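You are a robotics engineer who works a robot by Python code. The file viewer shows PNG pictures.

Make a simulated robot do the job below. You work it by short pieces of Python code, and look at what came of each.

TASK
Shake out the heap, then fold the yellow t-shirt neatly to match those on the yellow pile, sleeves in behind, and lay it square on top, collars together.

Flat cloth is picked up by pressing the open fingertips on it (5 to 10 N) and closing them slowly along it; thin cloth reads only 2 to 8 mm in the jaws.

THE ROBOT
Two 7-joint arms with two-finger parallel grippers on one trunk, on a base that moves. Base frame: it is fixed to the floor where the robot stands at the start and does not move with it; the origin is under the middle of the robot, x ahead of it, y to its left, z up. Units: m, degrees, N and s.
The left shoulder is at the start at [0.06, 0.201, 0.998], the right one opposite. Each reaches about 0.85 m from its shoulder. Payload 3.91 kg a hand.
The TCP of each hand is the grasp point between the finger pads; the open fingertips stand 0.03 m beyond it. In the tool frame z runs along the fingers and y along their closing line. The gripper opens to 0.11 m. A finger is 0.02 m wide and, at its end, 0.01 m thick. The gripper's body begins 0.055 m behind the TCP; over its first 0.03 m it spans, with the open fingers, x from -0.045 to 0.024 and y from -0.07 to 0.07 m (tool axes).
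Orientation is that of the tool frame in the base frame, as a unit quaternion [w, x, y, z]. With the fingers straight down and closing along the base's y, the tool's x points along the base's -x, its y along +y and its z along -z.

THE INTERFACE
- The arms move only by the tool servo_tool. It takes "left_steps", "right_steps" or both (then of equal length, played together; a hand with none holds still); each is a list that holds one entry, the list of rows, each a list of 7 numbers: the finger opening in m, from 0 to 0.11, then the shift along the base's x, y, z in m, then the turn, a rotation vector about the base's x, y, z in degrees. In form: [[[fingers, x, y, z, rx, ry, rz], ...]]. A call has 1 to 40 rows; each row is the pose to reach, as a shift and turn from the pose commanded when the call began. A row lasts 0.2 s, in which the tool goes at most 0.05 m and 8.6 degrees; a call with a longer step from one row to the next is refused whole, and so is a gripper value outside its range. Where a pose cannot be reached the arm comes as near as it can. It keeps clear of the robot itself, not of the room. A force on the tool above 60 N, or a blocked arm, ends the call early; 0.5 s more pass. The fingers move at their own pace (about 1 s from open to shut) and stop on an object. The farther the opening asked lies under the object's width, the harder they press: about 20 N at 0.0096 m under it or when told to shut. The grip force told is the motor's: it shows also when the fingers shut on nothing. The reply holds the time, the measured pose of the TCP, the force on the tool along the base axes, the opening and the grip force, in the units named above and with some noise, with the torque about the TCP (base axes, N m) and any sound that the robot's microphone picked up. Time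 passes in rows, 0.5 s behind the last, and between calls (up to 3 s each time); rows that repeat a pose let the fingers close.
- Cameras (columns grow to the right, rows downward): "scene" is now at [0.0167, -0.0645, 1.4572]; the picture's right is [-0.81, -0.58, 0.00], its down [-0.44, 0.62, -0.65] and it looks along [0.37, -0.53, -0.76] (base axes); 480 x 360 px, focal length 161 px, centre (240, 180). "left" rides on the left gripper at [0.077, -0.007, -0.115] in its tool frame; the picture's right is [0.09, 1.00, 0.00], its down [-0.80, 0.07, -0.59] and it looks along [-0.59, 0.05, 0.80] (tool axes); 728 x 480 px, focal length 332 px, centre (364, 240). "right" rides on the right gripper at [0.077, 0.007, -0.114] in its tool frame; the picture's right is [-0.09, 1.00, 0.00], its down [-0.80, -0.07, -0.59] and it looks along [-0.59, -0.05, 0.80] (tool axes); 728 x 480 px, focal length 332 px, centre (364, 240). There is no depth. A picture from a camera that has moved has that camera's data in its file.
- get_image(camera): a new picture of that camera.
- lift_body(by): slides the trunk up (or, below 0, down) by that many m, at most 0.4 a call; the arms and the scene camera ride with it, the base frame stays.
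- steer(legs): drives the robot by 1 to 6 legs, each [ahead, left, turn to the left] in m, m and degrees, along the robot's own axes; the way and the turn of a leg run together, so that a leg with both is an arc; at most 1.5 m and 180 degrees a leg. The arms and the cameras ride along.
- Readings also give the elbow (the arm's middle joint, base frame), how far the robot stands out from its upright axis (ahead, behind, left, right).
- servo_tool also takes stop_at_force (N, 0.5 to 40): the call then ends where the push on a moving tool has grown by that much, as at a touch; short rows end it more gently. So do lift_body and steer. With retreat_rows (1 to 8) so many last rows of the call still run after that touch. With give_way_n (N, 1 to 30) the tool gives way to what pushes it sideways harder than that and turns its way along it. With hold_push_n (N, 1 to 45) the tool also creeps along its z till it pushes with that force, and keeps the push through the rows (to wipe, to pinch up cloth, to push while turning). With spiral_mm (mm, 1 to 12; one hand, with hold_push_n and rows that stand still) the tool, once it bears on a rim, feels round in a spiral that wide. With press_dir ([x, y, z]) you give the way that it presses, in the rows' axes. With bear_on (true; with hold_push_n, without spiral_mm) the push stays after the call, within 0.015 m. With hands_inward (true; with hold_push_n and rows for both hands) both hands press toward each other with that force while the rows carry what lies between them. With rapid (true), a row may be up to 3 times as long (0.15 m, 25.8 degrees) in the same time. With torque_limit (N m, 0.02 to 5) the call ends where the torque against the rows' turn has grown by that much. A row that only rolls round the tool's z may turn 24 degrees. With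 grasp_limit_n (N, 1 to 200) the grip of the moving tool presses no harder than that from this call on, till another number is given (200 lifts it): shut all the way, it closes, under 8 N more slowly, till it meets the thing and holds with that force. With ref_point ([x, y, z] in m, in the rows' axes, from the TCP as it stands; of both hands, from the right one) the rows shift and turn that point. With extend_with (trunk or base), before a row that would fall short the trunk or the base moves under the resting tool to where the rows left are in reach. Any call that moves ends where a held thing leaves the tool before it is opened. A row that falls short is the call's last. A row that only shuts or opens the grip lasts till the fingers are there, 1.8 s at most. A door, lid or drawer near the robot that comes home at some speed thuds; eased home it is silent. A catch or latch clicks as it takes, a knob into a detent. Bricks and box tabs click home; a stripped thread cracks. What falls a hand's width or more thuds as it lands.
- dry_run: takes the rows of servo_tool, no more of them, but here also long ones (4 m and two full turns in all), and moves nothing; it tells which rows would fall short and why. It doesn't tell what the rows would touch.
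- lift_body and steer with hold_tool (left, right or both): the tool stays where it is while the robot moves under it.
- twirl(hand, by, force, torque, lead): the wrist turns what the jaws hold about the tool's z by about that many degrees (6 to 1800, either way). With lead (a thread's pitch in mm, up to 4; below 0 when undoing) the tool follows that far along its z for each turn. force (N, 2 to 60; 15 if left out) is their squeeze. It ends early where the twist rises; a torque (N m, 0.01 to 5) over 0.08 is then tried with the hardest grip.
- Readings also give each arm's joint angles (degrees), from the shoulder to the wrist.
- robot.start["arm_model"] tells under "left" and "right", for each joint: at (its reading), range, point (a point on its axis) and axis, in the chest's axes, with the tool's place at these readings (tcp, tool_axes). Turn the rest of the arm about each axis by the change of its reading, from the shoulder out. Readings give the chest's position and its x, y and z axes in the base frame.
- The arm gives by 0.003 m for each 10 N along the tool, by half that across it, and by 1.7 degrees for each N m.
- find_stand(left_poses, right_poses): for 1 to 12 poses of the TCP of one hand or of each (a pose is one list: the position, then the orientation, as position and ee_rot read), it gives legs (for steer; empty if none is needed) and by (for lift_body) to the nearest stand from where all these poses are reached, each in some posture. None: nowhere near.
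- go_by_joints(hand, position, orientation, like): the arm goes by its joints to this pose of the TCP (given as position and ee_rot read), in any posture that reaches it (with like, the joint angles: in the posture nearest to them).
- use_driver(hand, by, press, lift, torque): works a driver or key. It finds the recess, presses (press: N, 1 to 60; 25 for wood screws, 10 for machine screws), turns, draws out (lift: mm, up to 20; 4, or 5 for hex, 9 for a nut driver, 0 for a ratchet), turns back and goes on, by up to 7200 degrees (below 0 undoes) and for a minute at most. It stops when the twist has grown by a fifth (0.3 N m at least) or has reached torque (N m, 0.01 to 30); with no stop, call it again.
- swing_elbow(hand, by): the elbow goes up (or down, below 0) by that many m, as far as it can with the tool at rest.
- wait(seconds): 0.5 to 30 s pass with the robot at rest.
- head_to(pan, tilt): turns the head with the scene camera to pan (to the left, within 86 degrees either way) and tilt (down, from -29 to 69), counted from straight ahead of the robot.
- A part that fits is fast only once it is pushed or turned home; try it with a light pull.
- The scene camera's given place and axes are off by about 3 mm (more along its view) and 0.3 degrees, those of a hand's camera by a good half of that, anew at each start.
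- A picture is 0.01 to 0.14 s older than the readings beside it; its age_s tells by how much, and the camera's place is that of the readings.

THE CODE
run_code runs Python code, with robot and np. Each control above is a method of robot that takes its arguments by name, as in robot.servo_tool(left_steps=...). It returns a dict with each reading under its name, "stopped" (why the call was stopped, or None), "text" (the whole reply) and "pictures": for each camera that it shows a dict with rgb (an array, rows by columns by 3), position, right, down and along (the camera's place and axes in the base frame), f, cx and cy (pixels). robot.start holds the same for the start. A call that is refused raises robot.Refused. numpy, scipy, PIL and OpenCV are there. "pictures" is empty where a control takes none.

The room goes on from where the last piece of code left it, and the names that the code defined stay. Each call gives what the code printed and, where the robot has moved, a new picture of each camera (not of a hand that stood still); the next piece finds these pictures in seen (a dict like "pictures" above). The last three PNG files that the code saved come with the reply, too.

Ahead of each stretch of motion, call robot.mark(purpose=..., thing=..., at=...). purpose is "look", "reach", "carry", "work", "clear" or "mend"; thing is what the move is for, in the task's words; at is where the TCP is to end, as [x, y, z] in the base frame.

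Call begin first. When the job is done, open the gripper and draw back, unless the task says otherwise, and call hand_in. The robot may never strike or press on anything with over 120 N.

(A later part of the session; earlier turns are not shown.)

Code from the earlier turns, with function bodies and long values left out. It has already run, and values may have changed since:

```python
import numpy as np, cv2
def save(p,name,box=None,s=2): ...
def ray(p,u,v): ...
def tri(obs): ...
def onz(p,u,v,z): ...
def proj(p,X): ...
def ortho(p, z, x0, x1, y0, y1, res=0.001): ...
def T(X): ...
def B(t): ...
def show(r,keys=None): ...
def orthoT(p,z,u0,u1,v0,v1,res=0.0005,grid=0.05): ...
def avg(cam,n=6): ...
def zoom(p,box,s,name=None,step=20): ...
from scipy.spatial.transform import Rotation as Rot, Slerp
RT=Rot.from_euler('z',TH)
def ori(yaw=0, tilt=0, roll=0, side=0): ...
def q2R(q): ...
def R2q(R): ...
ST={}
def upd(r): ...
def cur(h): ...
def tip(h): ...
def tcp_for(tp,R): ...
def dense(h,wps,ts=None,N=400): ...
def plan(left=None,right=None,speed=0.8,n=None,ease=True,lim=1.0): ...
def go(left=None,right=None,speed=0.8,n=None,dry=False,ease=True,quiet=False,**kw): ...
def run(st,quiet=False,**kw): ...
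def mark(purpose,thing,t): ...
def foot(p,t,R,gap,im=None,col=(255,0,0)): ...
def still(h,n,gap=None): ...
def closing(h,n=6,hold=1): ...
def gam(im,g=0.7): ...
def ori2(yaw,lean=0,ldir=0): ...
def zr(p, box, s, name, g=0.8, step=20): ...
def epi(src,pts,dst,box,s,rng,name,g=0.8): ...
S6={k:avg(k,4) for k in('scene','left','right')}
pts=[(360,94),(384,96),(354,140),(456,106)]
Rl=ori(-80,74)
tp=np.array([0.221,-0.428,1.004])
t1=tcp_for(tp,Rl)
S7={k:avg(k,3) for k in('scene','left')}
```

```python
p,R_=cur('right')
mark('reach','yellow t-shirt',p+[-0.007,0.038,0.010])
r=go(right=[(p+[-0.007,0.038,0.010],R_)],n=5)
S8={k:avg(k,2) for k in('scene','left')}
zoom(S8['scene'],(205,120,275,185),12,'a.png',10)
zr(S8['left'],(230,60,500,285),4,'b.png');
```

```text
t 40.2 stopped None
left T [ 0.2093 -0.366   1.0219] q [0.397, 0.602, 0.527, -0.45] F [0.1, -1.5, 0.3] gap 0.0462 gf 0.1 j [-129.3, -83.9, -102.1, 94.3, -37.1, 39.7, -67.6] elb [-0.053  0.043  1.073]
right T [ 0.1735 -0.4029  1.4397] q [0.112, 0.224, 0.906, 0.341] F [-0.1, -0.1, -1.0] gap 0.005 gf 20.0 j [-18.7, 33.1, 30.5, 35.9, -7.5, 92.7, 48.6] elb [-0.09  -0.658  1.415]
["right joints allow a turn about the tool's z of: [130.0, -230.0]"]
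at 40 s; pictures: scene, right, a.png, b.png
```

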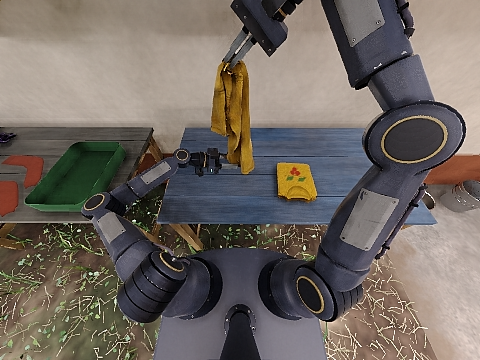

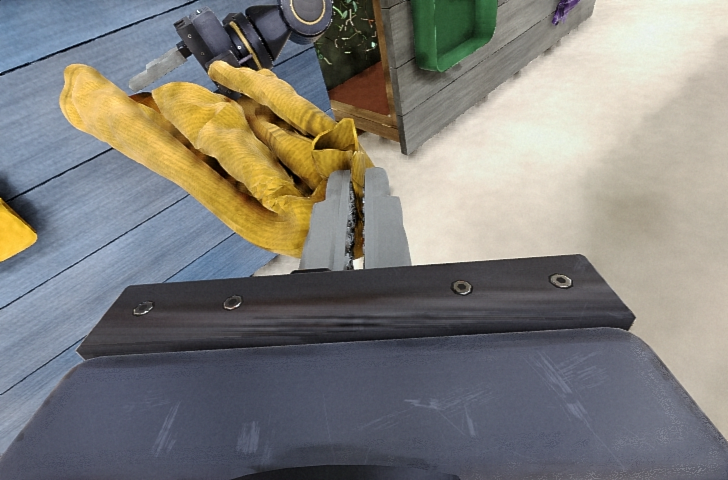

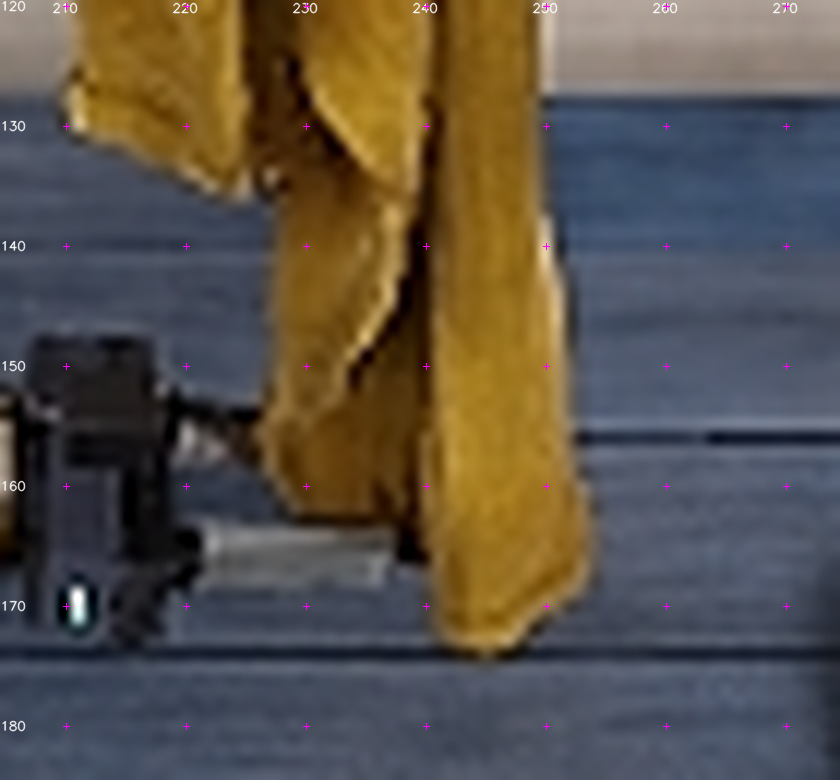

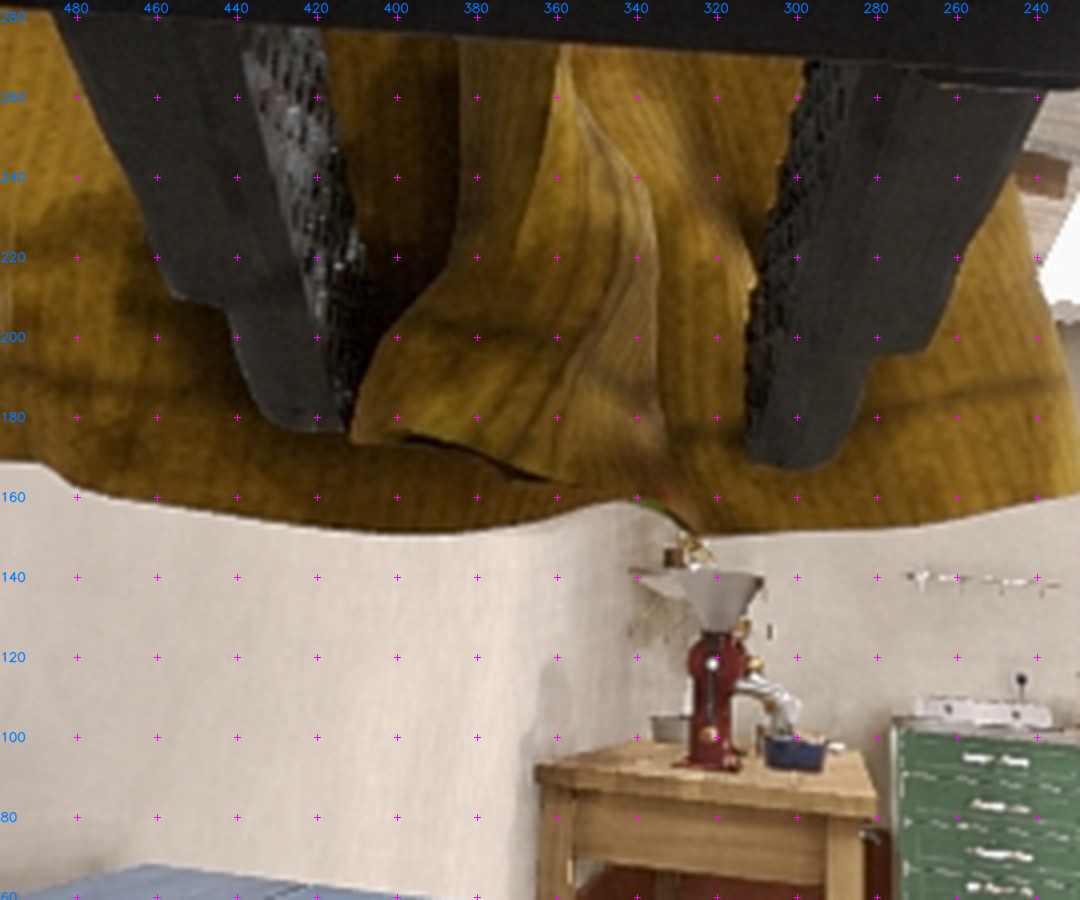

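```python
r=run({'left_steps':[[[0.0,0,0,0,0,0,0]]]})
```

```text
t 43.5 stopped None
left T [ 0.2095 -0.3658  1.0223] q [0.397, 0.601, 0.527, -0.451] F [0.1, -1.8, 0.0] gap 0.0026 gf 20.4 j [-129.3, -83.9, -102.0, 94.2, -37.0, 39.8, -67.5] elb [-0.053  0.043  1.073]
right T [ 0.1728 -0.4028  1.44  ] q [0.112, 0.224, 0.906, 0.341] F [-0.1, -0.2, -0.9] gap 0.005 gf 19.8 j [-18.7, 33.0, 30.5, 36.0, -7.5, 92.7, 48.7] elb [-0.091 -0.659  1.415]
["left joints allow a turn about the tool's z of: [100.0, -240.0]"]
at 43 s; pictures: scene, left
```

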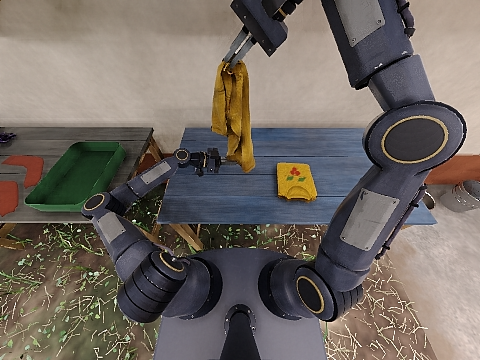

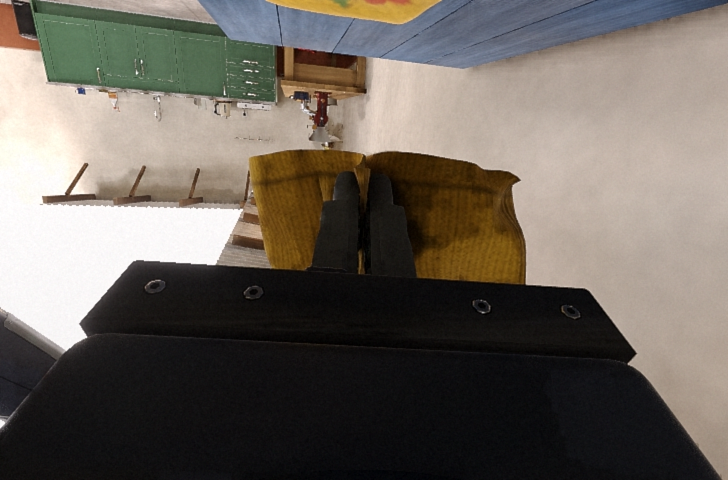

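```python
wl=[([0.20,-0.26,1.10],ori(-60,55)),([0.18,-0.21,1.27],ori2(-10,35,-35)),([0.17,-0.27,1.43],ori2(50,35,-15))]
wr=[([0.18,-0.45,1.40],ori2(-5,40,70)),([0.18,-0.53,1.28],ori2(15,40,65)),([0.18,-0.52,1.17],ori2(40,45,60))]
d=go(left=wl,right=wr,dry=True)
```

```text
21 rows: left hand would fall short: row 16, 17, 18, 19, 20, 21 (row 16: joint 1 at its end (1 is at the shoulder); short by 0.022 m and 7.0 degrees; another posture of the arm reaches the last pose; with extend_with the robot looks for a place from which the rows are in reach)
at 43 s; pictures: scene
```

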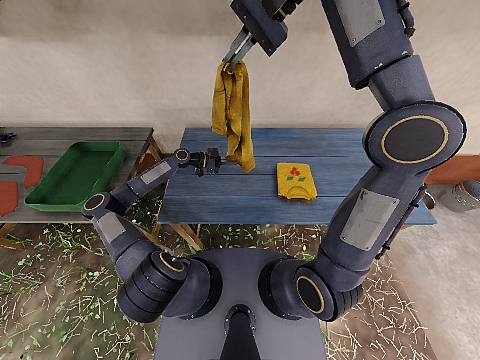

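```python
from scipy.optimize import least_squares
AM=robot.start['arm_model']
def fk(h,q):
    m=AM[h];R=np.eye(3);t=np.zeros(3);pts=[]
    for i in range(7):
        a=np.array(m['axis'][i]);p=np.array(m['point'][i]);pts.append(R@p+t)
        Ri=Rot.from_rotvec(a/np.linalg.norm(a)*np.radians(q[i]-m['at'][i])).as_matrix()
        t=R@(p-Ri@p)+t;R=R@Ri
    C=np.array(ST['chest axes']).T;c=np.array(ST['chest position'])
    P_=C@(R@np.array(m['tcp'])+t)+c
    return T(P_),Rot.from_matrix(C@R@np.array(m['tool_axes']).T),T(np.array(pts)@C.T+c)
for h in('left','right'):
    p,R_,pts=fk(h,ST[h+'_joint angles']);print(p-cur(h)[0],np.degrees((R_*cur(h)[1].inv()).magnitude()),np.round(pts[[1,3,5]],3))
def ik(h,p,R,q0,w=0.002):
    lo,hi=np.array(AM[h]['range']).T
    def f(q):
        a,b,_=fk(h,q);return np.r_[(a-p)*100,np.degrees((b*R.inv()).as_rotvec())*0.5,w*(q-q0)]
    s=least_squares(f,np.clip(q0,lo+.1,hi-.1),bounds=(lo,hi));return s.x,np.linalg.norm(s.fun[:6])
q=np.array(ST['left_joint angles'])
for w_ in wl:
    q,e=ik('left',np.array(w_[0]),w_[1],q);print(np.round(q),round(e,2),np.round(fk('left',q)[2][3],3))
    q2,e=ik('left',np.array(w_[0]),w_[1],np.array([0,30,0,70,0,70,0.]));print('   alt',np.round(q2),round(e,2),np.round(fk('left',q2)[2][3],3))
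```

```text
[-0.00097043  0.00132458  0.00081404] 0.1274340368881033 [[-0.265 -0.213  1.128]
 [-0.052  0.044  1.072]
 [ 0.174 -0.171  1.08 ]]
[-0.00110637  0.00111543  0.00034356] 0.1799777818698815 [[-0.264 -0.615  1.129]
 [-0.089 -0.656  1.415]
 [ 0.137 -0.534  1.593]]
[-121.  -50. -103.  103.  -35.   35.  -43.] 0.0 [-0.132  0.071  1.255]
   alt [ 52.  37.  60. 103.  -3.  30. -68.] 0.0 [-0.138  0.032  1.324]
[-129.  -16. -108.   87.  -24.   61.    9.] 0.0 [-0.207 -0.034  1.409]
   alt [-3.  7.  4. 87. -3. 58. -7.] 0.0 [-0.225 -0.099  1.444]
[-75.  26. -80.  58.  16.  82.  50.] 0.0 [-0.225 -0.244  1.462]
   alt [-30.  13.   1.  58. -24.  84.  72.] 0.0 [-0.198 -0.135  1.45 ]
at 43 s; pictures: none, as the robot has not moved
```

```python
for u1,u2,u3,v2 in[(0.15,0.10,0.15,-0.22),(0.12,0.06,0.15,-0.2),(0.15,0.10,0.12,-0.28)]:
    wl=[([u1,-0.26,1.10],ori(-55,55)),([u2,v2,1.27],ori2(-5,35,-30)),([u3,-0.27,1.43],ori2(50,35,-15))]
    wr=[([0.16,-0.45,1.40],ori2(-5,40,70)),([0.14,-0.52,1.28],ori2(15,40,65)),([0.15,-0.52,1.17],ori2(40,45,60))]
    d=go(left=wl,right=wr,dry=True)
```

```text
21 rows: every row is in reach
21 rows: every row is in reach
21 rows: every row is in reach
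at 43 s; pictures: scene
```

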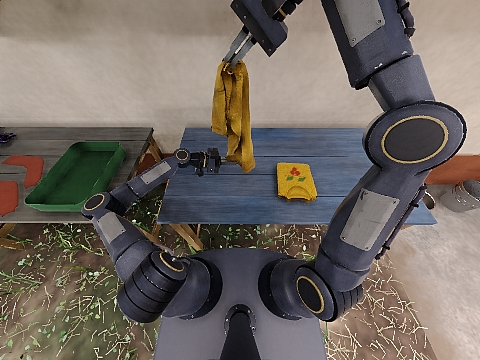

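```python
wl=[([0.14,-0.26,1.10],ori(-55,55)),([0.08,-0.21,1.27],ori2(-5,35,-30)),([0.15,-0.27,1.43],ori2(50,35,-15))]
d=go(left=wl,right=wr,dry=True)
if 'every row' in d['text']:
    mark('work','yellow t-shirt',wl[-1][0])
    r=go(left=wl,right=wr,speed=0.8)
    S9={k:avg(k,3) for k in('scene','right')}
    zoom(S9['scene'],(170,40,310,200),7,'a.png',10)
```

```text
21 rows: every row is in reach
t 48.9 stopped None
left T [ 0.1499 -0.2696  1.4297] q [0.199, -0.264, 0.917, -0.225] F [1.4, 0.5, -1.9] gap 0.0026 gf 20.1 j [-50.0, 10.4, -23.9, 61.5, -18.3, 82.2, 69.2] elb [-0.227 -0.144  1.456]
right T [ 0.1504 -0.5198  1.1701] q [0.329, -0.18, 0.906, 0.196] F [0.0, 0.0, -0.3] gap 0.005 gf 20.2 j [22.2, 13.1, 33.1, 106.5, 14.1, 38.6, -44.4] elb [-0.194 -0.758  1.427]
["left joints allow a turn about the tool's z of: [240.0, -110.0]", "right joints allow a turn about the tool's z of: [230.0, -190.0]"]
at 49 s; pictures: scene, right, left, a.png
```

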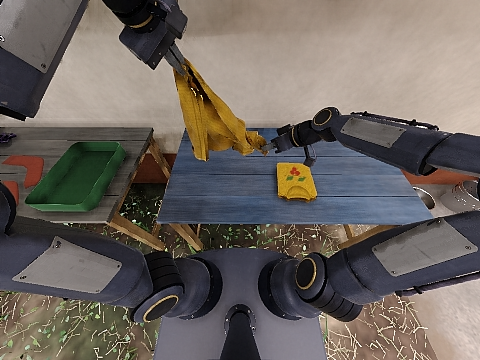

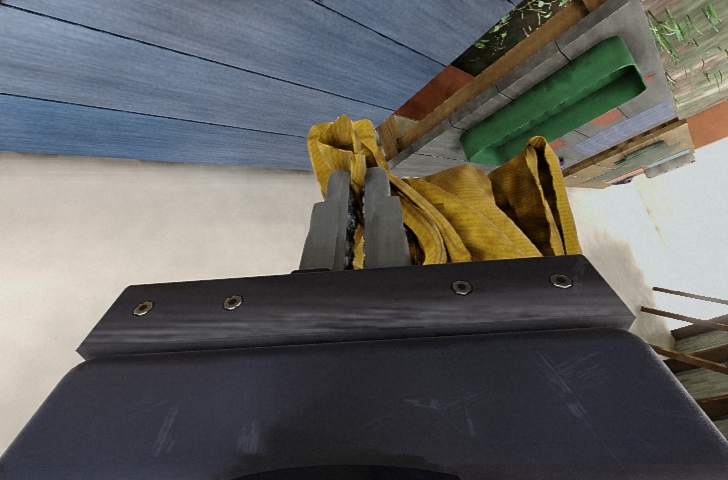

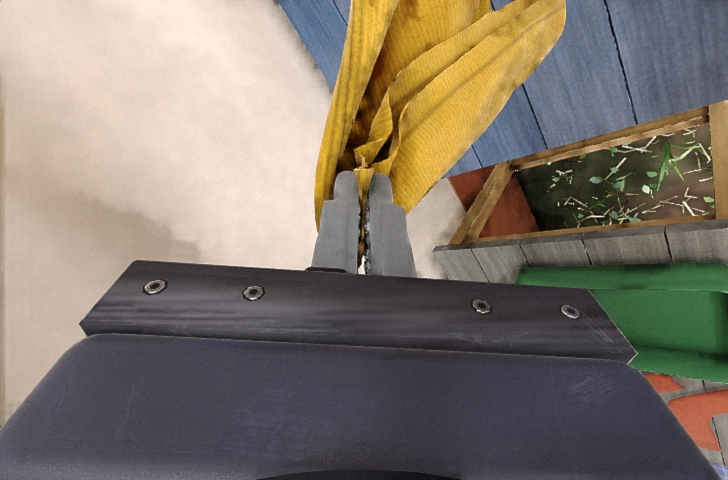

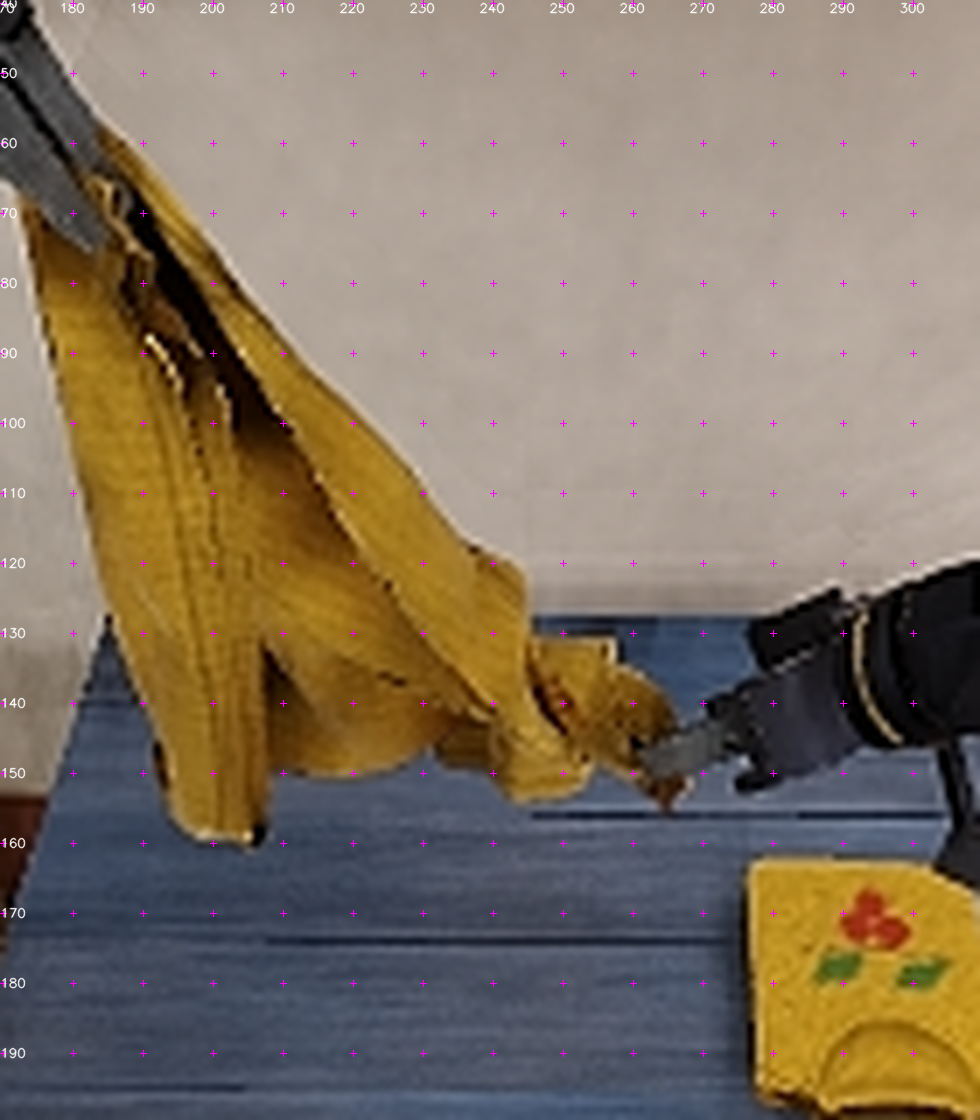

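```python
wl=[([0.17,-0.31,1.44],ori2(85,35,0))]
wr=[([0.11,-0.57,1.19],ori(48,58),0.05),([0.06,-0.53,1.16],ori(58,72),0.05)]
d=go(left=wl,right=wr,dry=True)
if 'every row' in d['text']:
    mark('clear','yellow t-shirt',wr[-1][0])
    r=run({'right_steps':[[[0.04,0,0,0,0,0,0]]]},quiet=True)
    r=go(left=wl,right=wr,speed=0.7)
    S10={k:avg(k,4) for k in('scene','right')}
    zoom(S10['scene'],(165,50,285,200),7,'a.png',10)
    zr(S10['right'],(230,0,500,285),4,'b.png');
```

```text
7 rows: every row is in reach
["right joints allow a turn about the tool's z of: [230.0, -190.0]"]
t 53.7 stopped None
left T [ 0.1697 -0.3102  1.4404] q [0.189, -0.53, 0.792, -0.236] F [1.4, 1.6, -2.2] gap 0.0026 gf 19.5 j [-57.8, 20.7, -31.8, 52.8, -21.4, 85.5, 105.7] elb [-0.202 -0.2    1.46 ]
right T [ 0.0598 -0.5304  1.1608] q [0.55, -0.28, 0.759, 0.205] F [-0.1, -0.1, -0.2] gap 0.0488 gf 0.0 j [39.0, 0.7, 28.6, 134.3, 79.2, 47.9, -134.7] elb [-0.262 -0.735  1.445]
["left joints allow a turn about the tool's z of: [280.0, -70.0]", "right joints allow a turn about the tool's z of: [300.0, -30.0]"]
at 54 s; pictures: scene, right, left, a.png, b.png
```

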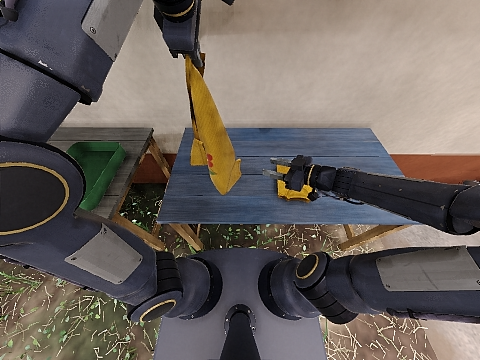

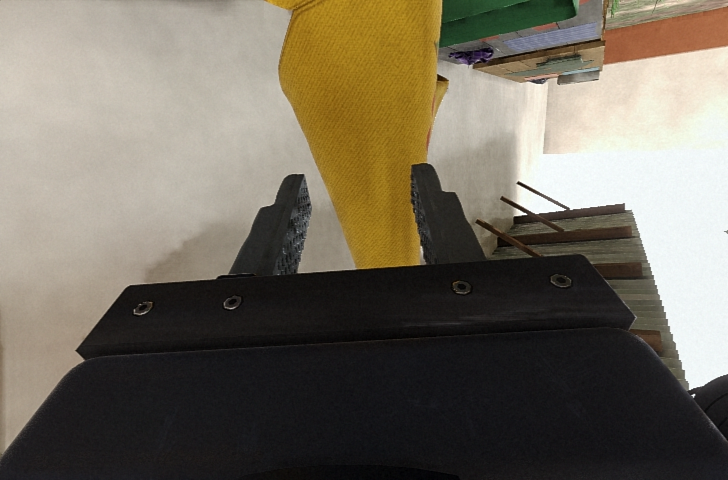

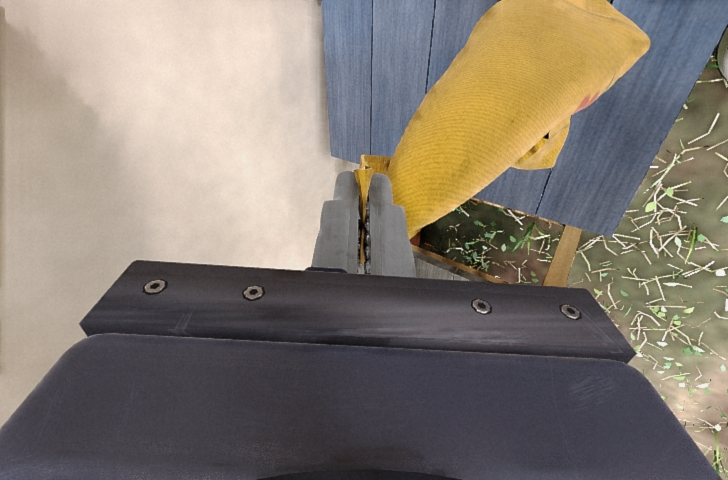

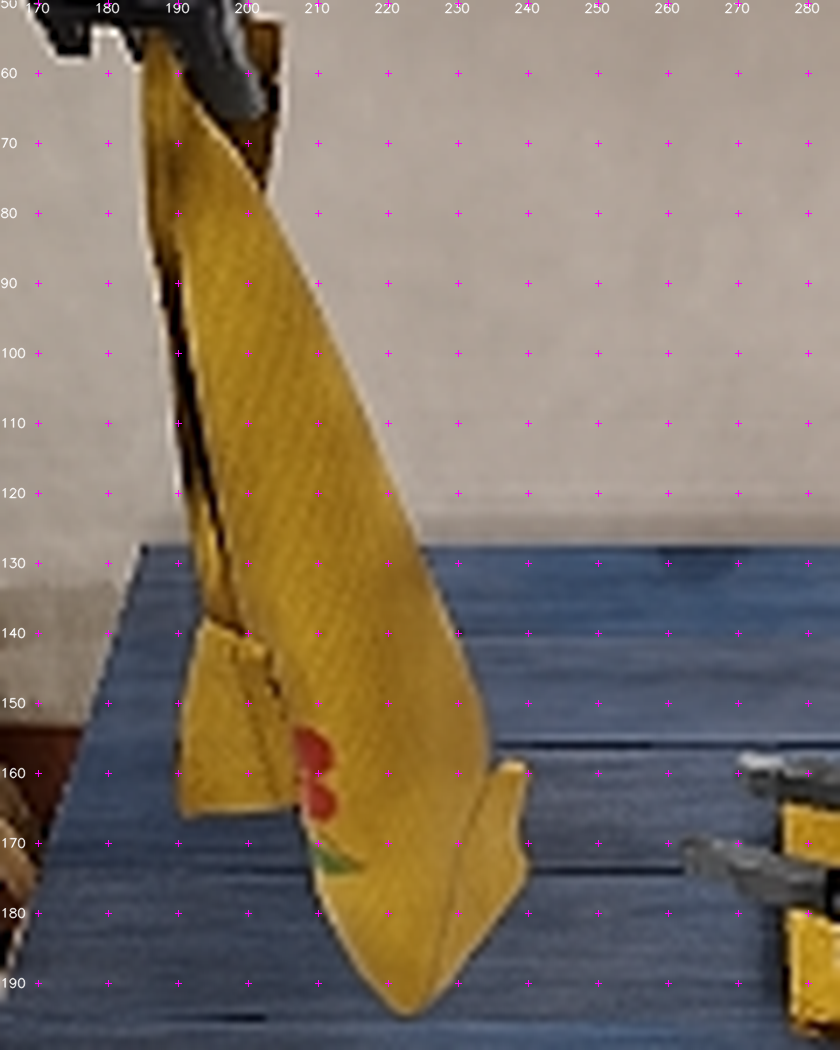

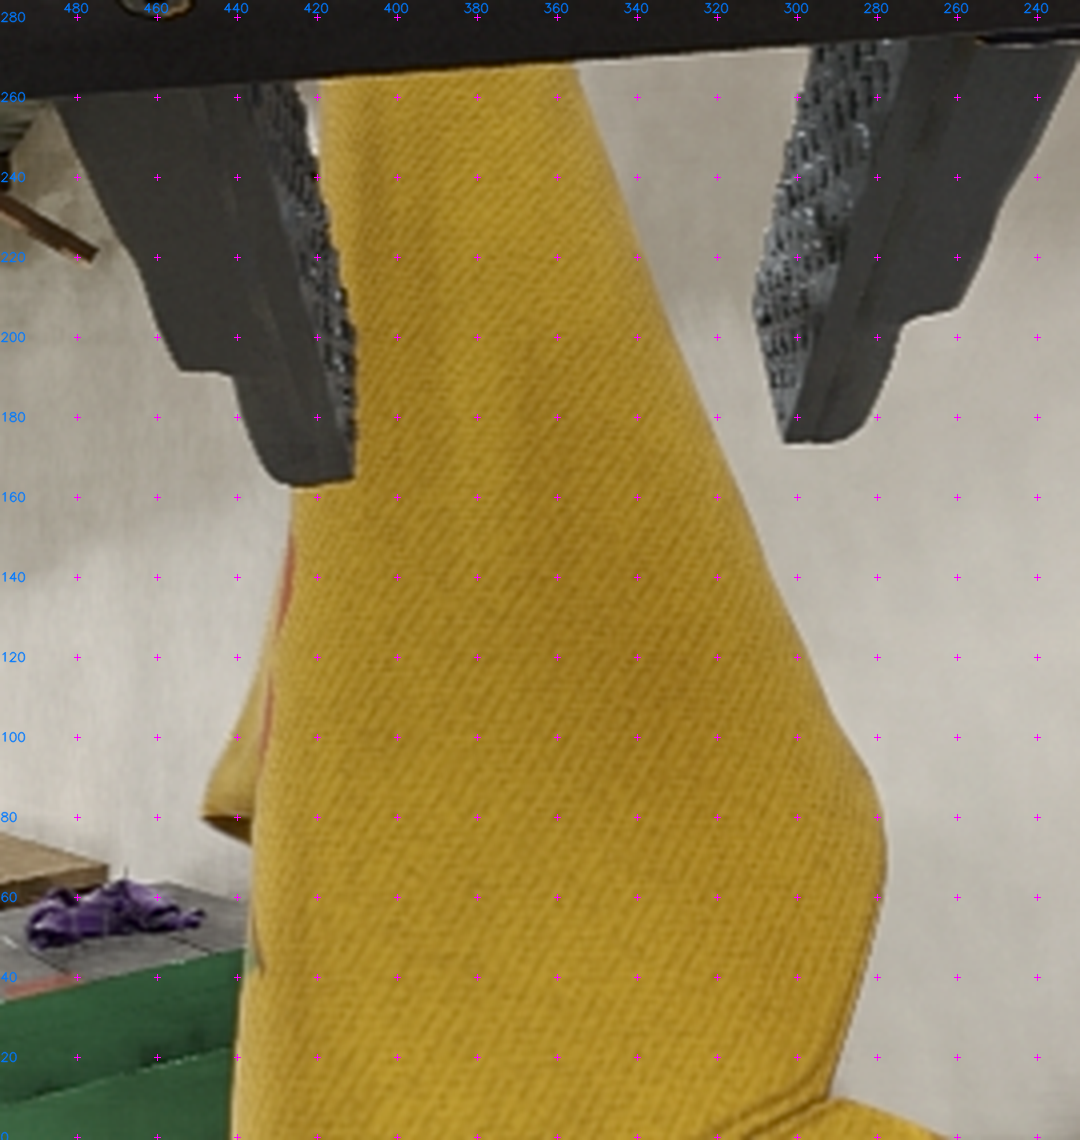

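```python
wl=[([0.17,-0.30,1.44],ori2(-25,40,-35))]
d=go(left=wl,dry=True)
if 'every row' in d['text']:
    mark('work','yellow t-shirt',wl[-1][0])
    r=go(left=wl,speed=0.95)
    S11={k:avg(k,2) for k in('scene','right','left')}
    zoom(S11['scene'],(165,50,285,200),7,'a.png',10)
    zr(S11['right'],(230,0,500,285),4,'b.png');
```

```text
17 rows: every row is in reach
t 60.3 stopped None
left T [ 0.17   -0.3003  1.4399] q [0.292, 0.338, 0.877, -0.175] F [1.5, 0.3, -1.8] gap 0.0026 gf 20.4 j [-38.8, 13.3, -15.5, 56.8, -5.2, 79.3, -6.4] elb [-0.205 -0.148  1.454]
right T [ 0.06   -0.5308  1.1601] q [0.55, -0.28, 0.76, 0.206] F [-0.1, -0.1, -0.4] gap 0.0488 gf 0.1 j [39.0, 0.8, 28.5, 134.2, 79.0, 47.9, -134.7] elb [-0.261 -0.736  1.445]
["left joints allow a turn about the tool's z of: [170.0, -180.0]"]
at 60 s; pictures: scene, left, a.png, b.png
```

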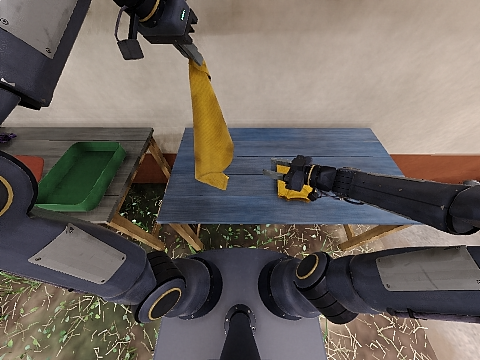

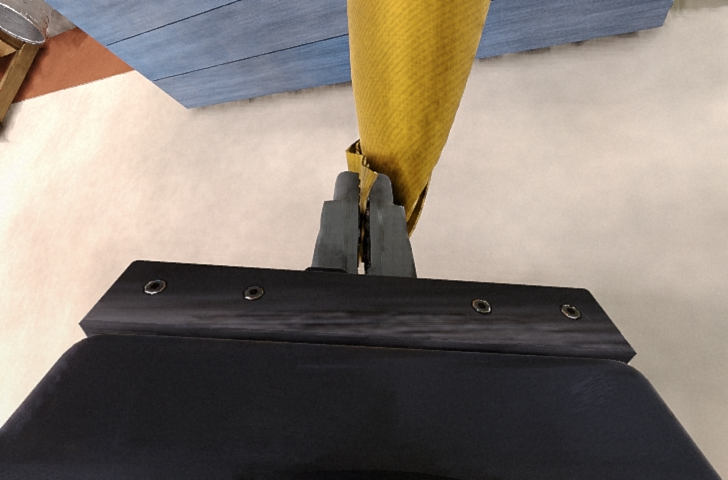

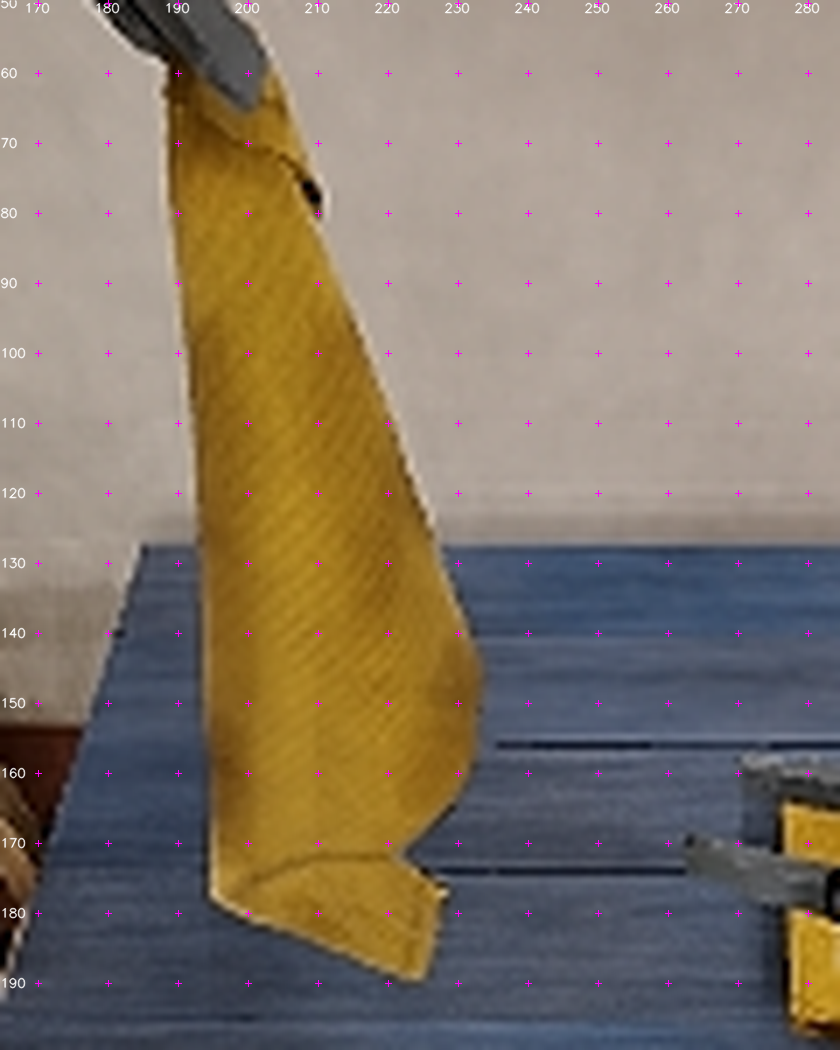

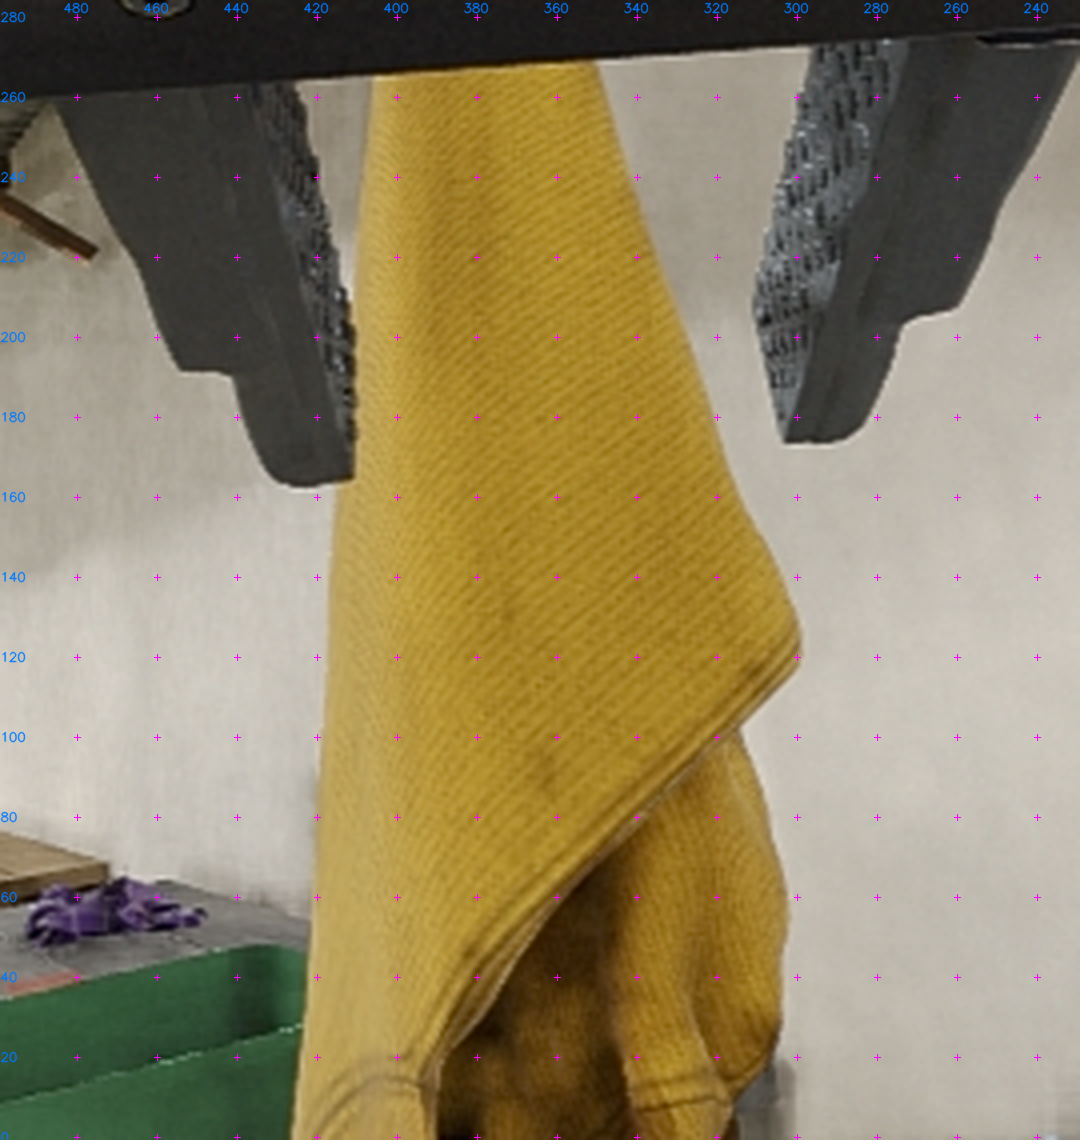

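```python
wl=[([0.17,-0.30,1.44],ori2(-115,40,-55))]
d=go(left=wl,dry=True)
if 'every row' in d['text']:
    mark('work','yellow t-shirt',wl[-1][0])
    r=go(left=wl,speed=0.95)
    S12={k:avg(k,2) for k in('scene','right','left')}
    zoom(S12['scene'],(165,50,285,200),7,'a.png',10)
    zr(S12['right'],(230,0,500,285),4,'b.png');
```

```text
14 rows: every row is in reach
t 64.8 stopped None
left T [ 0.1694 -0.2996  1.4401] q [0.338, 0.861, 0.377, -0.039] F [1.7, -0.3, -1.0] gap 0.0026 gf 20.1 j [-23.3, 17.2, -3.1, 48.9, 6.1, 88.9, -97.5] elb [-0.174 -0.141  1.445]
right T [ 0.0601 -0.5307  1.1602] q [0.55, -0.28, 0.76, 0.206] F [-0.1, 0.0, -0.4] gap 0.0488 gf 0.1 j [39.0, 0.8, 28.5, 134.3, 79.0, 48.0, -134.7] elb [-0.261 -0.736  1.445]
["left joints allow a turn about the tool's z of: [80.0, -280.0]"]
at 65 s; pictures: scene, left, a.png, b.png
```

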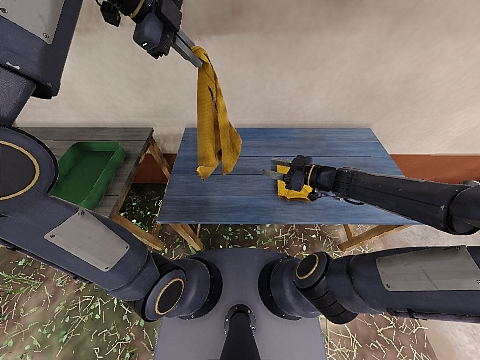

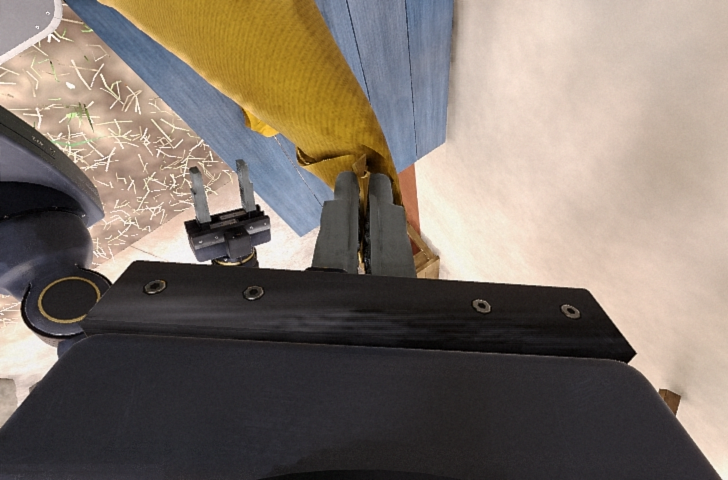

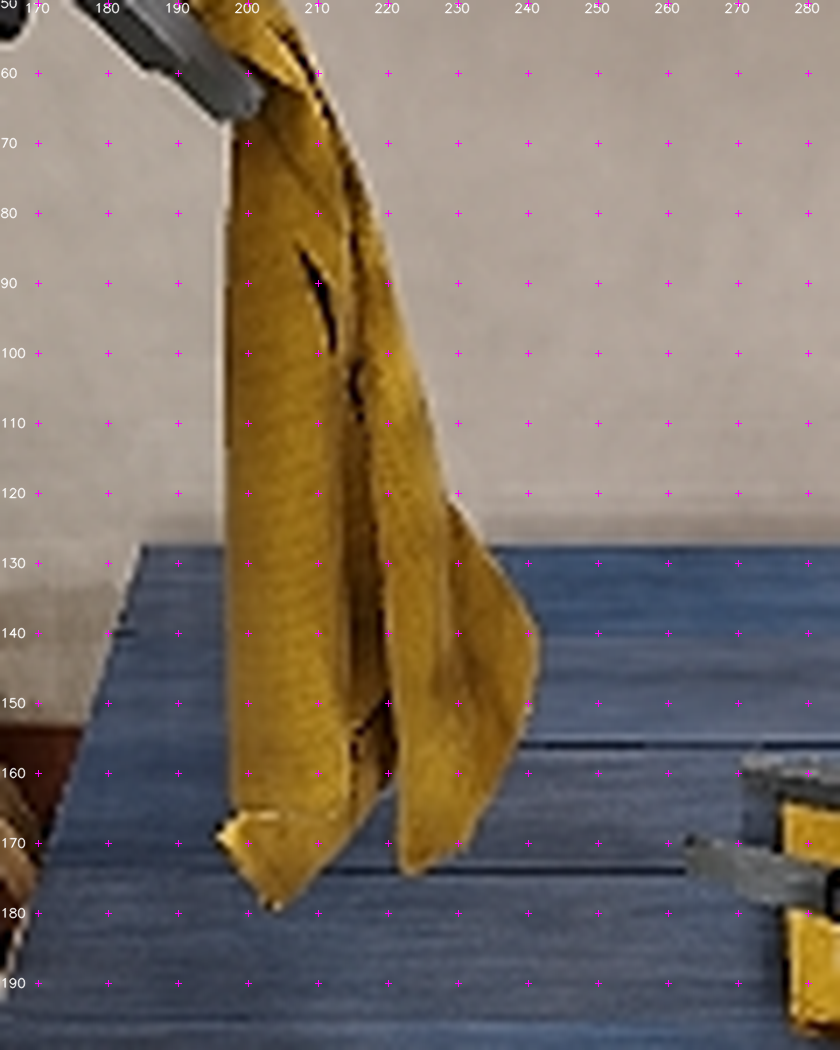

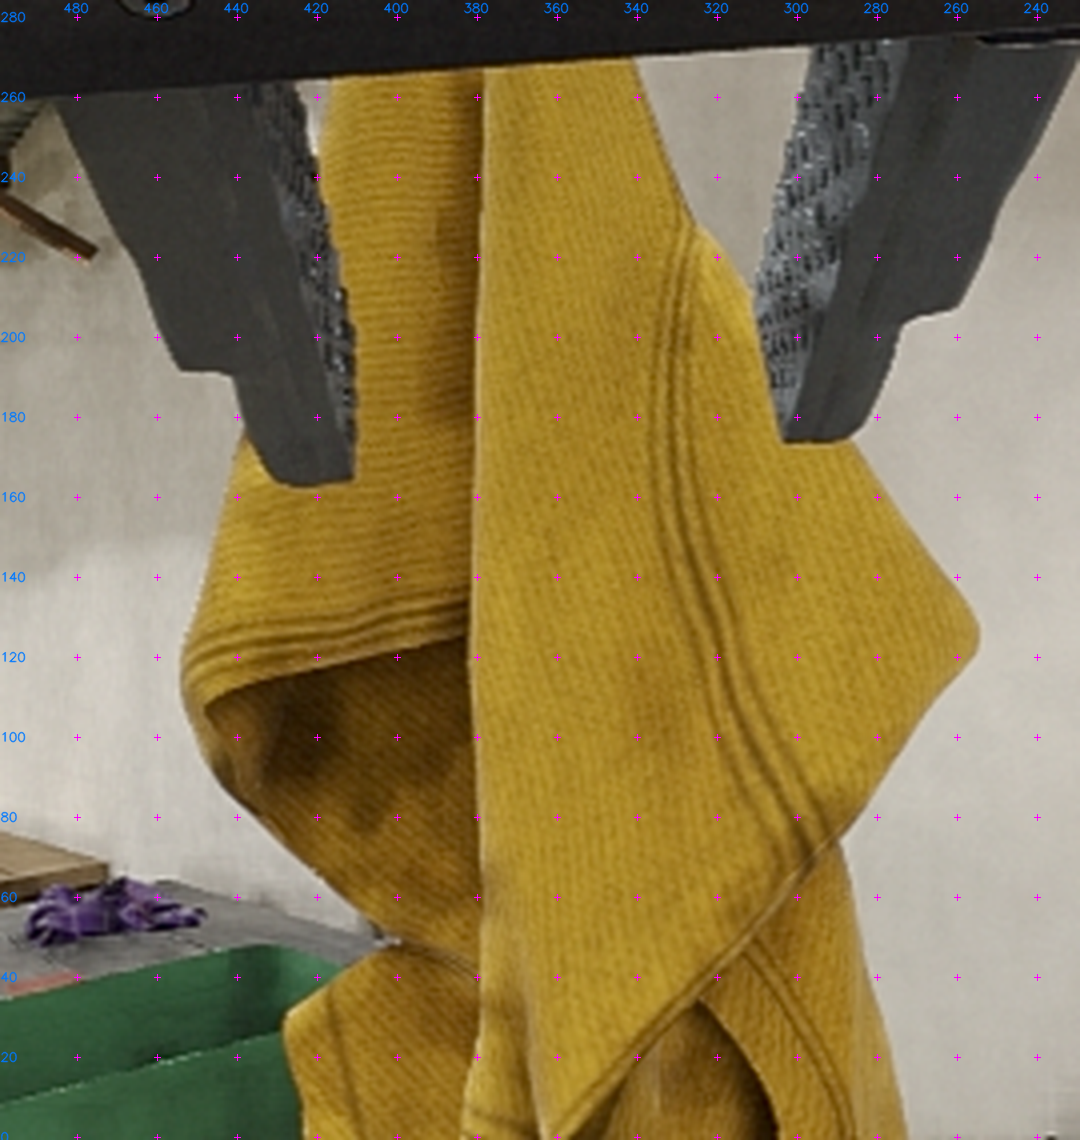

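```python
S12={k:avg(k,5) for k in('scene','right','left')}
pts=[(447,108),(420,117),(383,126),(400,48)]
epi(S12['right'],pts,S12['scene'],(185,135,250,190),16,np.arange(0.22,0.42,0.02),'a.png')
zr(S12['right'],(340,0,480,200),6,'b.png');
for a in pts:
    o,d=ray(S12['right'],*a);print(a,[np.round(T(o+d*t),3) for t in (0.28,0.32,0.36)])
print(tip('left'))
```

```text
(447, 108) [array([ 0.08 , -0.378,  1.113]), array([ 0.094, -0.34 ,  1.111]), array([ 0.108, -0.303,  1.11 ])]
(420, 117) [array([ 0.099, -0.385,  1.117]), array([ 0.116, -0.349,  1.116]), array([ 0.132, -0.312,  1.116])]
(383, 126) [array([ 0.125, -0.399,  1.121]), array([ 0.145, -0.364,  1.121]), array([ 0.166, -0.329,  1.121])]
(400, 48) [array([ 0.109, -0.395,  1.069]), array([ 0.126, -0.36 ,  1.061]), array([ 0.144, -0.325,  1.054])]
[ 0.18026049 -0.31539778  1.41705136]
at 66 s; pictures: a.png, b.png
```

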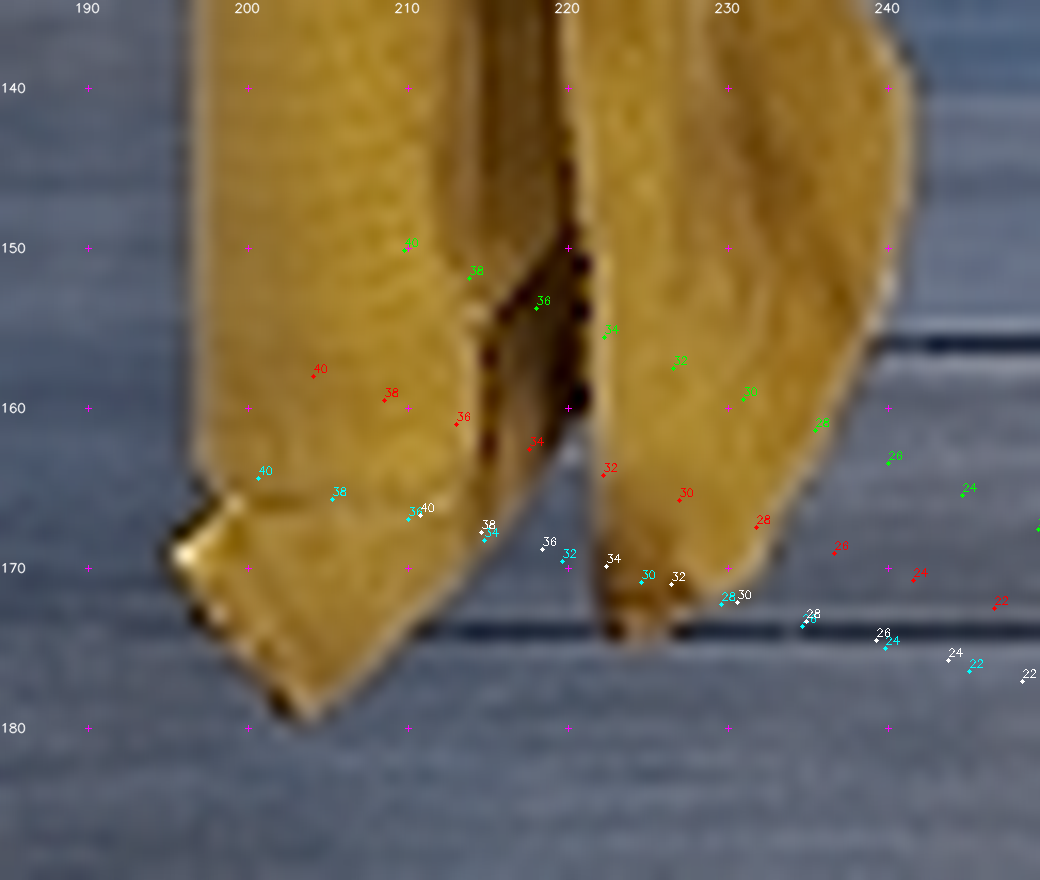

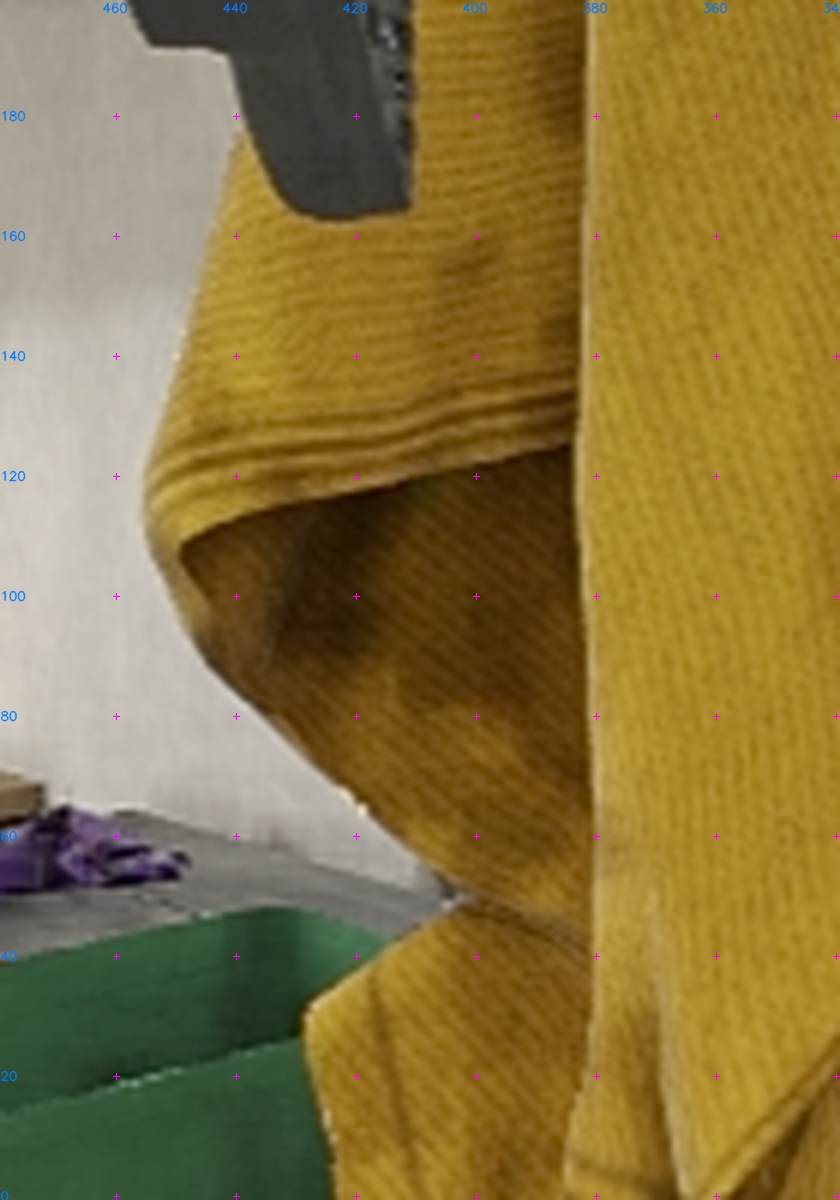

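```python
Sg=np.array([0.133,-0.306,1.116]);Rg=ori(52,130,90)
print(np.round(RT.inv().apply(Rg.as_matrix().T),2))
tg=tcp_for(T(B(Sg)+Rg.apply([0,0,0.022])),Rg);pre=T(B(tg)-Rg.apply([0,0,0.075]));print(tg,pre)
wr=[([0.05,-0.46,1.09],ori(55,100,45),0.04),(pre,Rg,0.038)]
d=go(right=wr+[(tg,Rg,0.038)],dry=True)
q=np.array(ST['right_joint angles'])
for w_ in wr+[(tg,Rg)]:
    q,e=ik('right',np.array(w_[0]),w_[1],q);print(np.round(q),round(e,2),np.round(fk('right',q)[2][[3,5]],3))
```

```text
[[-0.79  0.62 -0.  ]
 [-0.4  -0.51  0.77]
 [ 0.47  0.6   0.64]]
[ 0.12922701 -0.31082921  1.1108577 ] [ 0.0938552  -0.35610305  1.06264863]
19 rows: every row is in reach
[  34.   48.   26.  142.  113.   68. -160.] 0.0 [[-0.057 -0.826  1.293]
 [-0.066 -0.625  1.054]]
[  22.   88.   33.  114.  102.   85. -130.] 0.0 [[ 0.048 -0.74   1.095]
 [-0.003 -0.48   0.931]]
[  16.   85.   41.  109.  111.   79. -129.] 0.0 [[ 0.06  -0.71   1.123]
 [ 0.033 -0.434  0.979]]
at 66 s; pictures: scene
```

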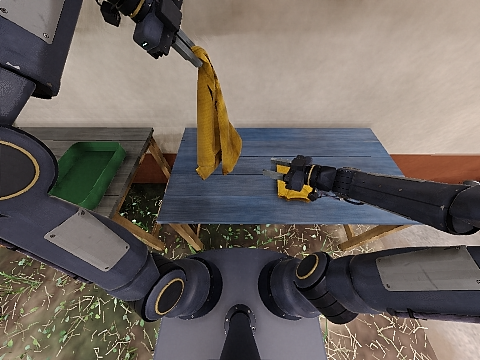

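```python
pre=T(B(tg)-Rg.apply([0,0,0.07]))
wr=[([0.05,-0.46,1.10],ori(55,100,45),0.04),(pre,Rg,0.038)]
mark('reach','yellow t-shirt',pre)
r=go(right=wr,speed=0.9)
S13={k:avg(k,4) for k in('scene','right')}
zoom(S13['scene'],(175,125,265,205),12,'a.png',10)
q=dict(S13['right']);q['rgb']=gam(q['rgb'],0.8);zoom(q,(200,0,560,285),3.6,'b.png');
print(proj(S13['right'],B(Sg)))
```

```text
t 69.8 stopped None
left T [ 0.1693 -0.2992  1.4401] q [0.338, 0.861, 0.377, -0.039] F [1.8, -0.5, -1.1] gap 0.0026 gf 19.9 j [-23.3, 17.1, -3.1, 49.1, 6.0, 88.8, -97.4] elb [-0.175 -0.14   1.445]
right T [ 0.0965 -0.3523  1.066 ] q [0.423, 0.195, 0.377, 0.801] F [-0.1, -0.1, -0.6] gap 0.0399 gf 0.0 j [26.7, 91.3, 38.2, 113.9, 99.1, 77.9, -131.8] elb [ 0.038 -0.756  1.069]
["right joints allow a turn about the tool's z of: [300.0, -40.0]"]
[363.75065944 153.89164869]
at 70 s; pictures: scene, right, a.png, b.png
```

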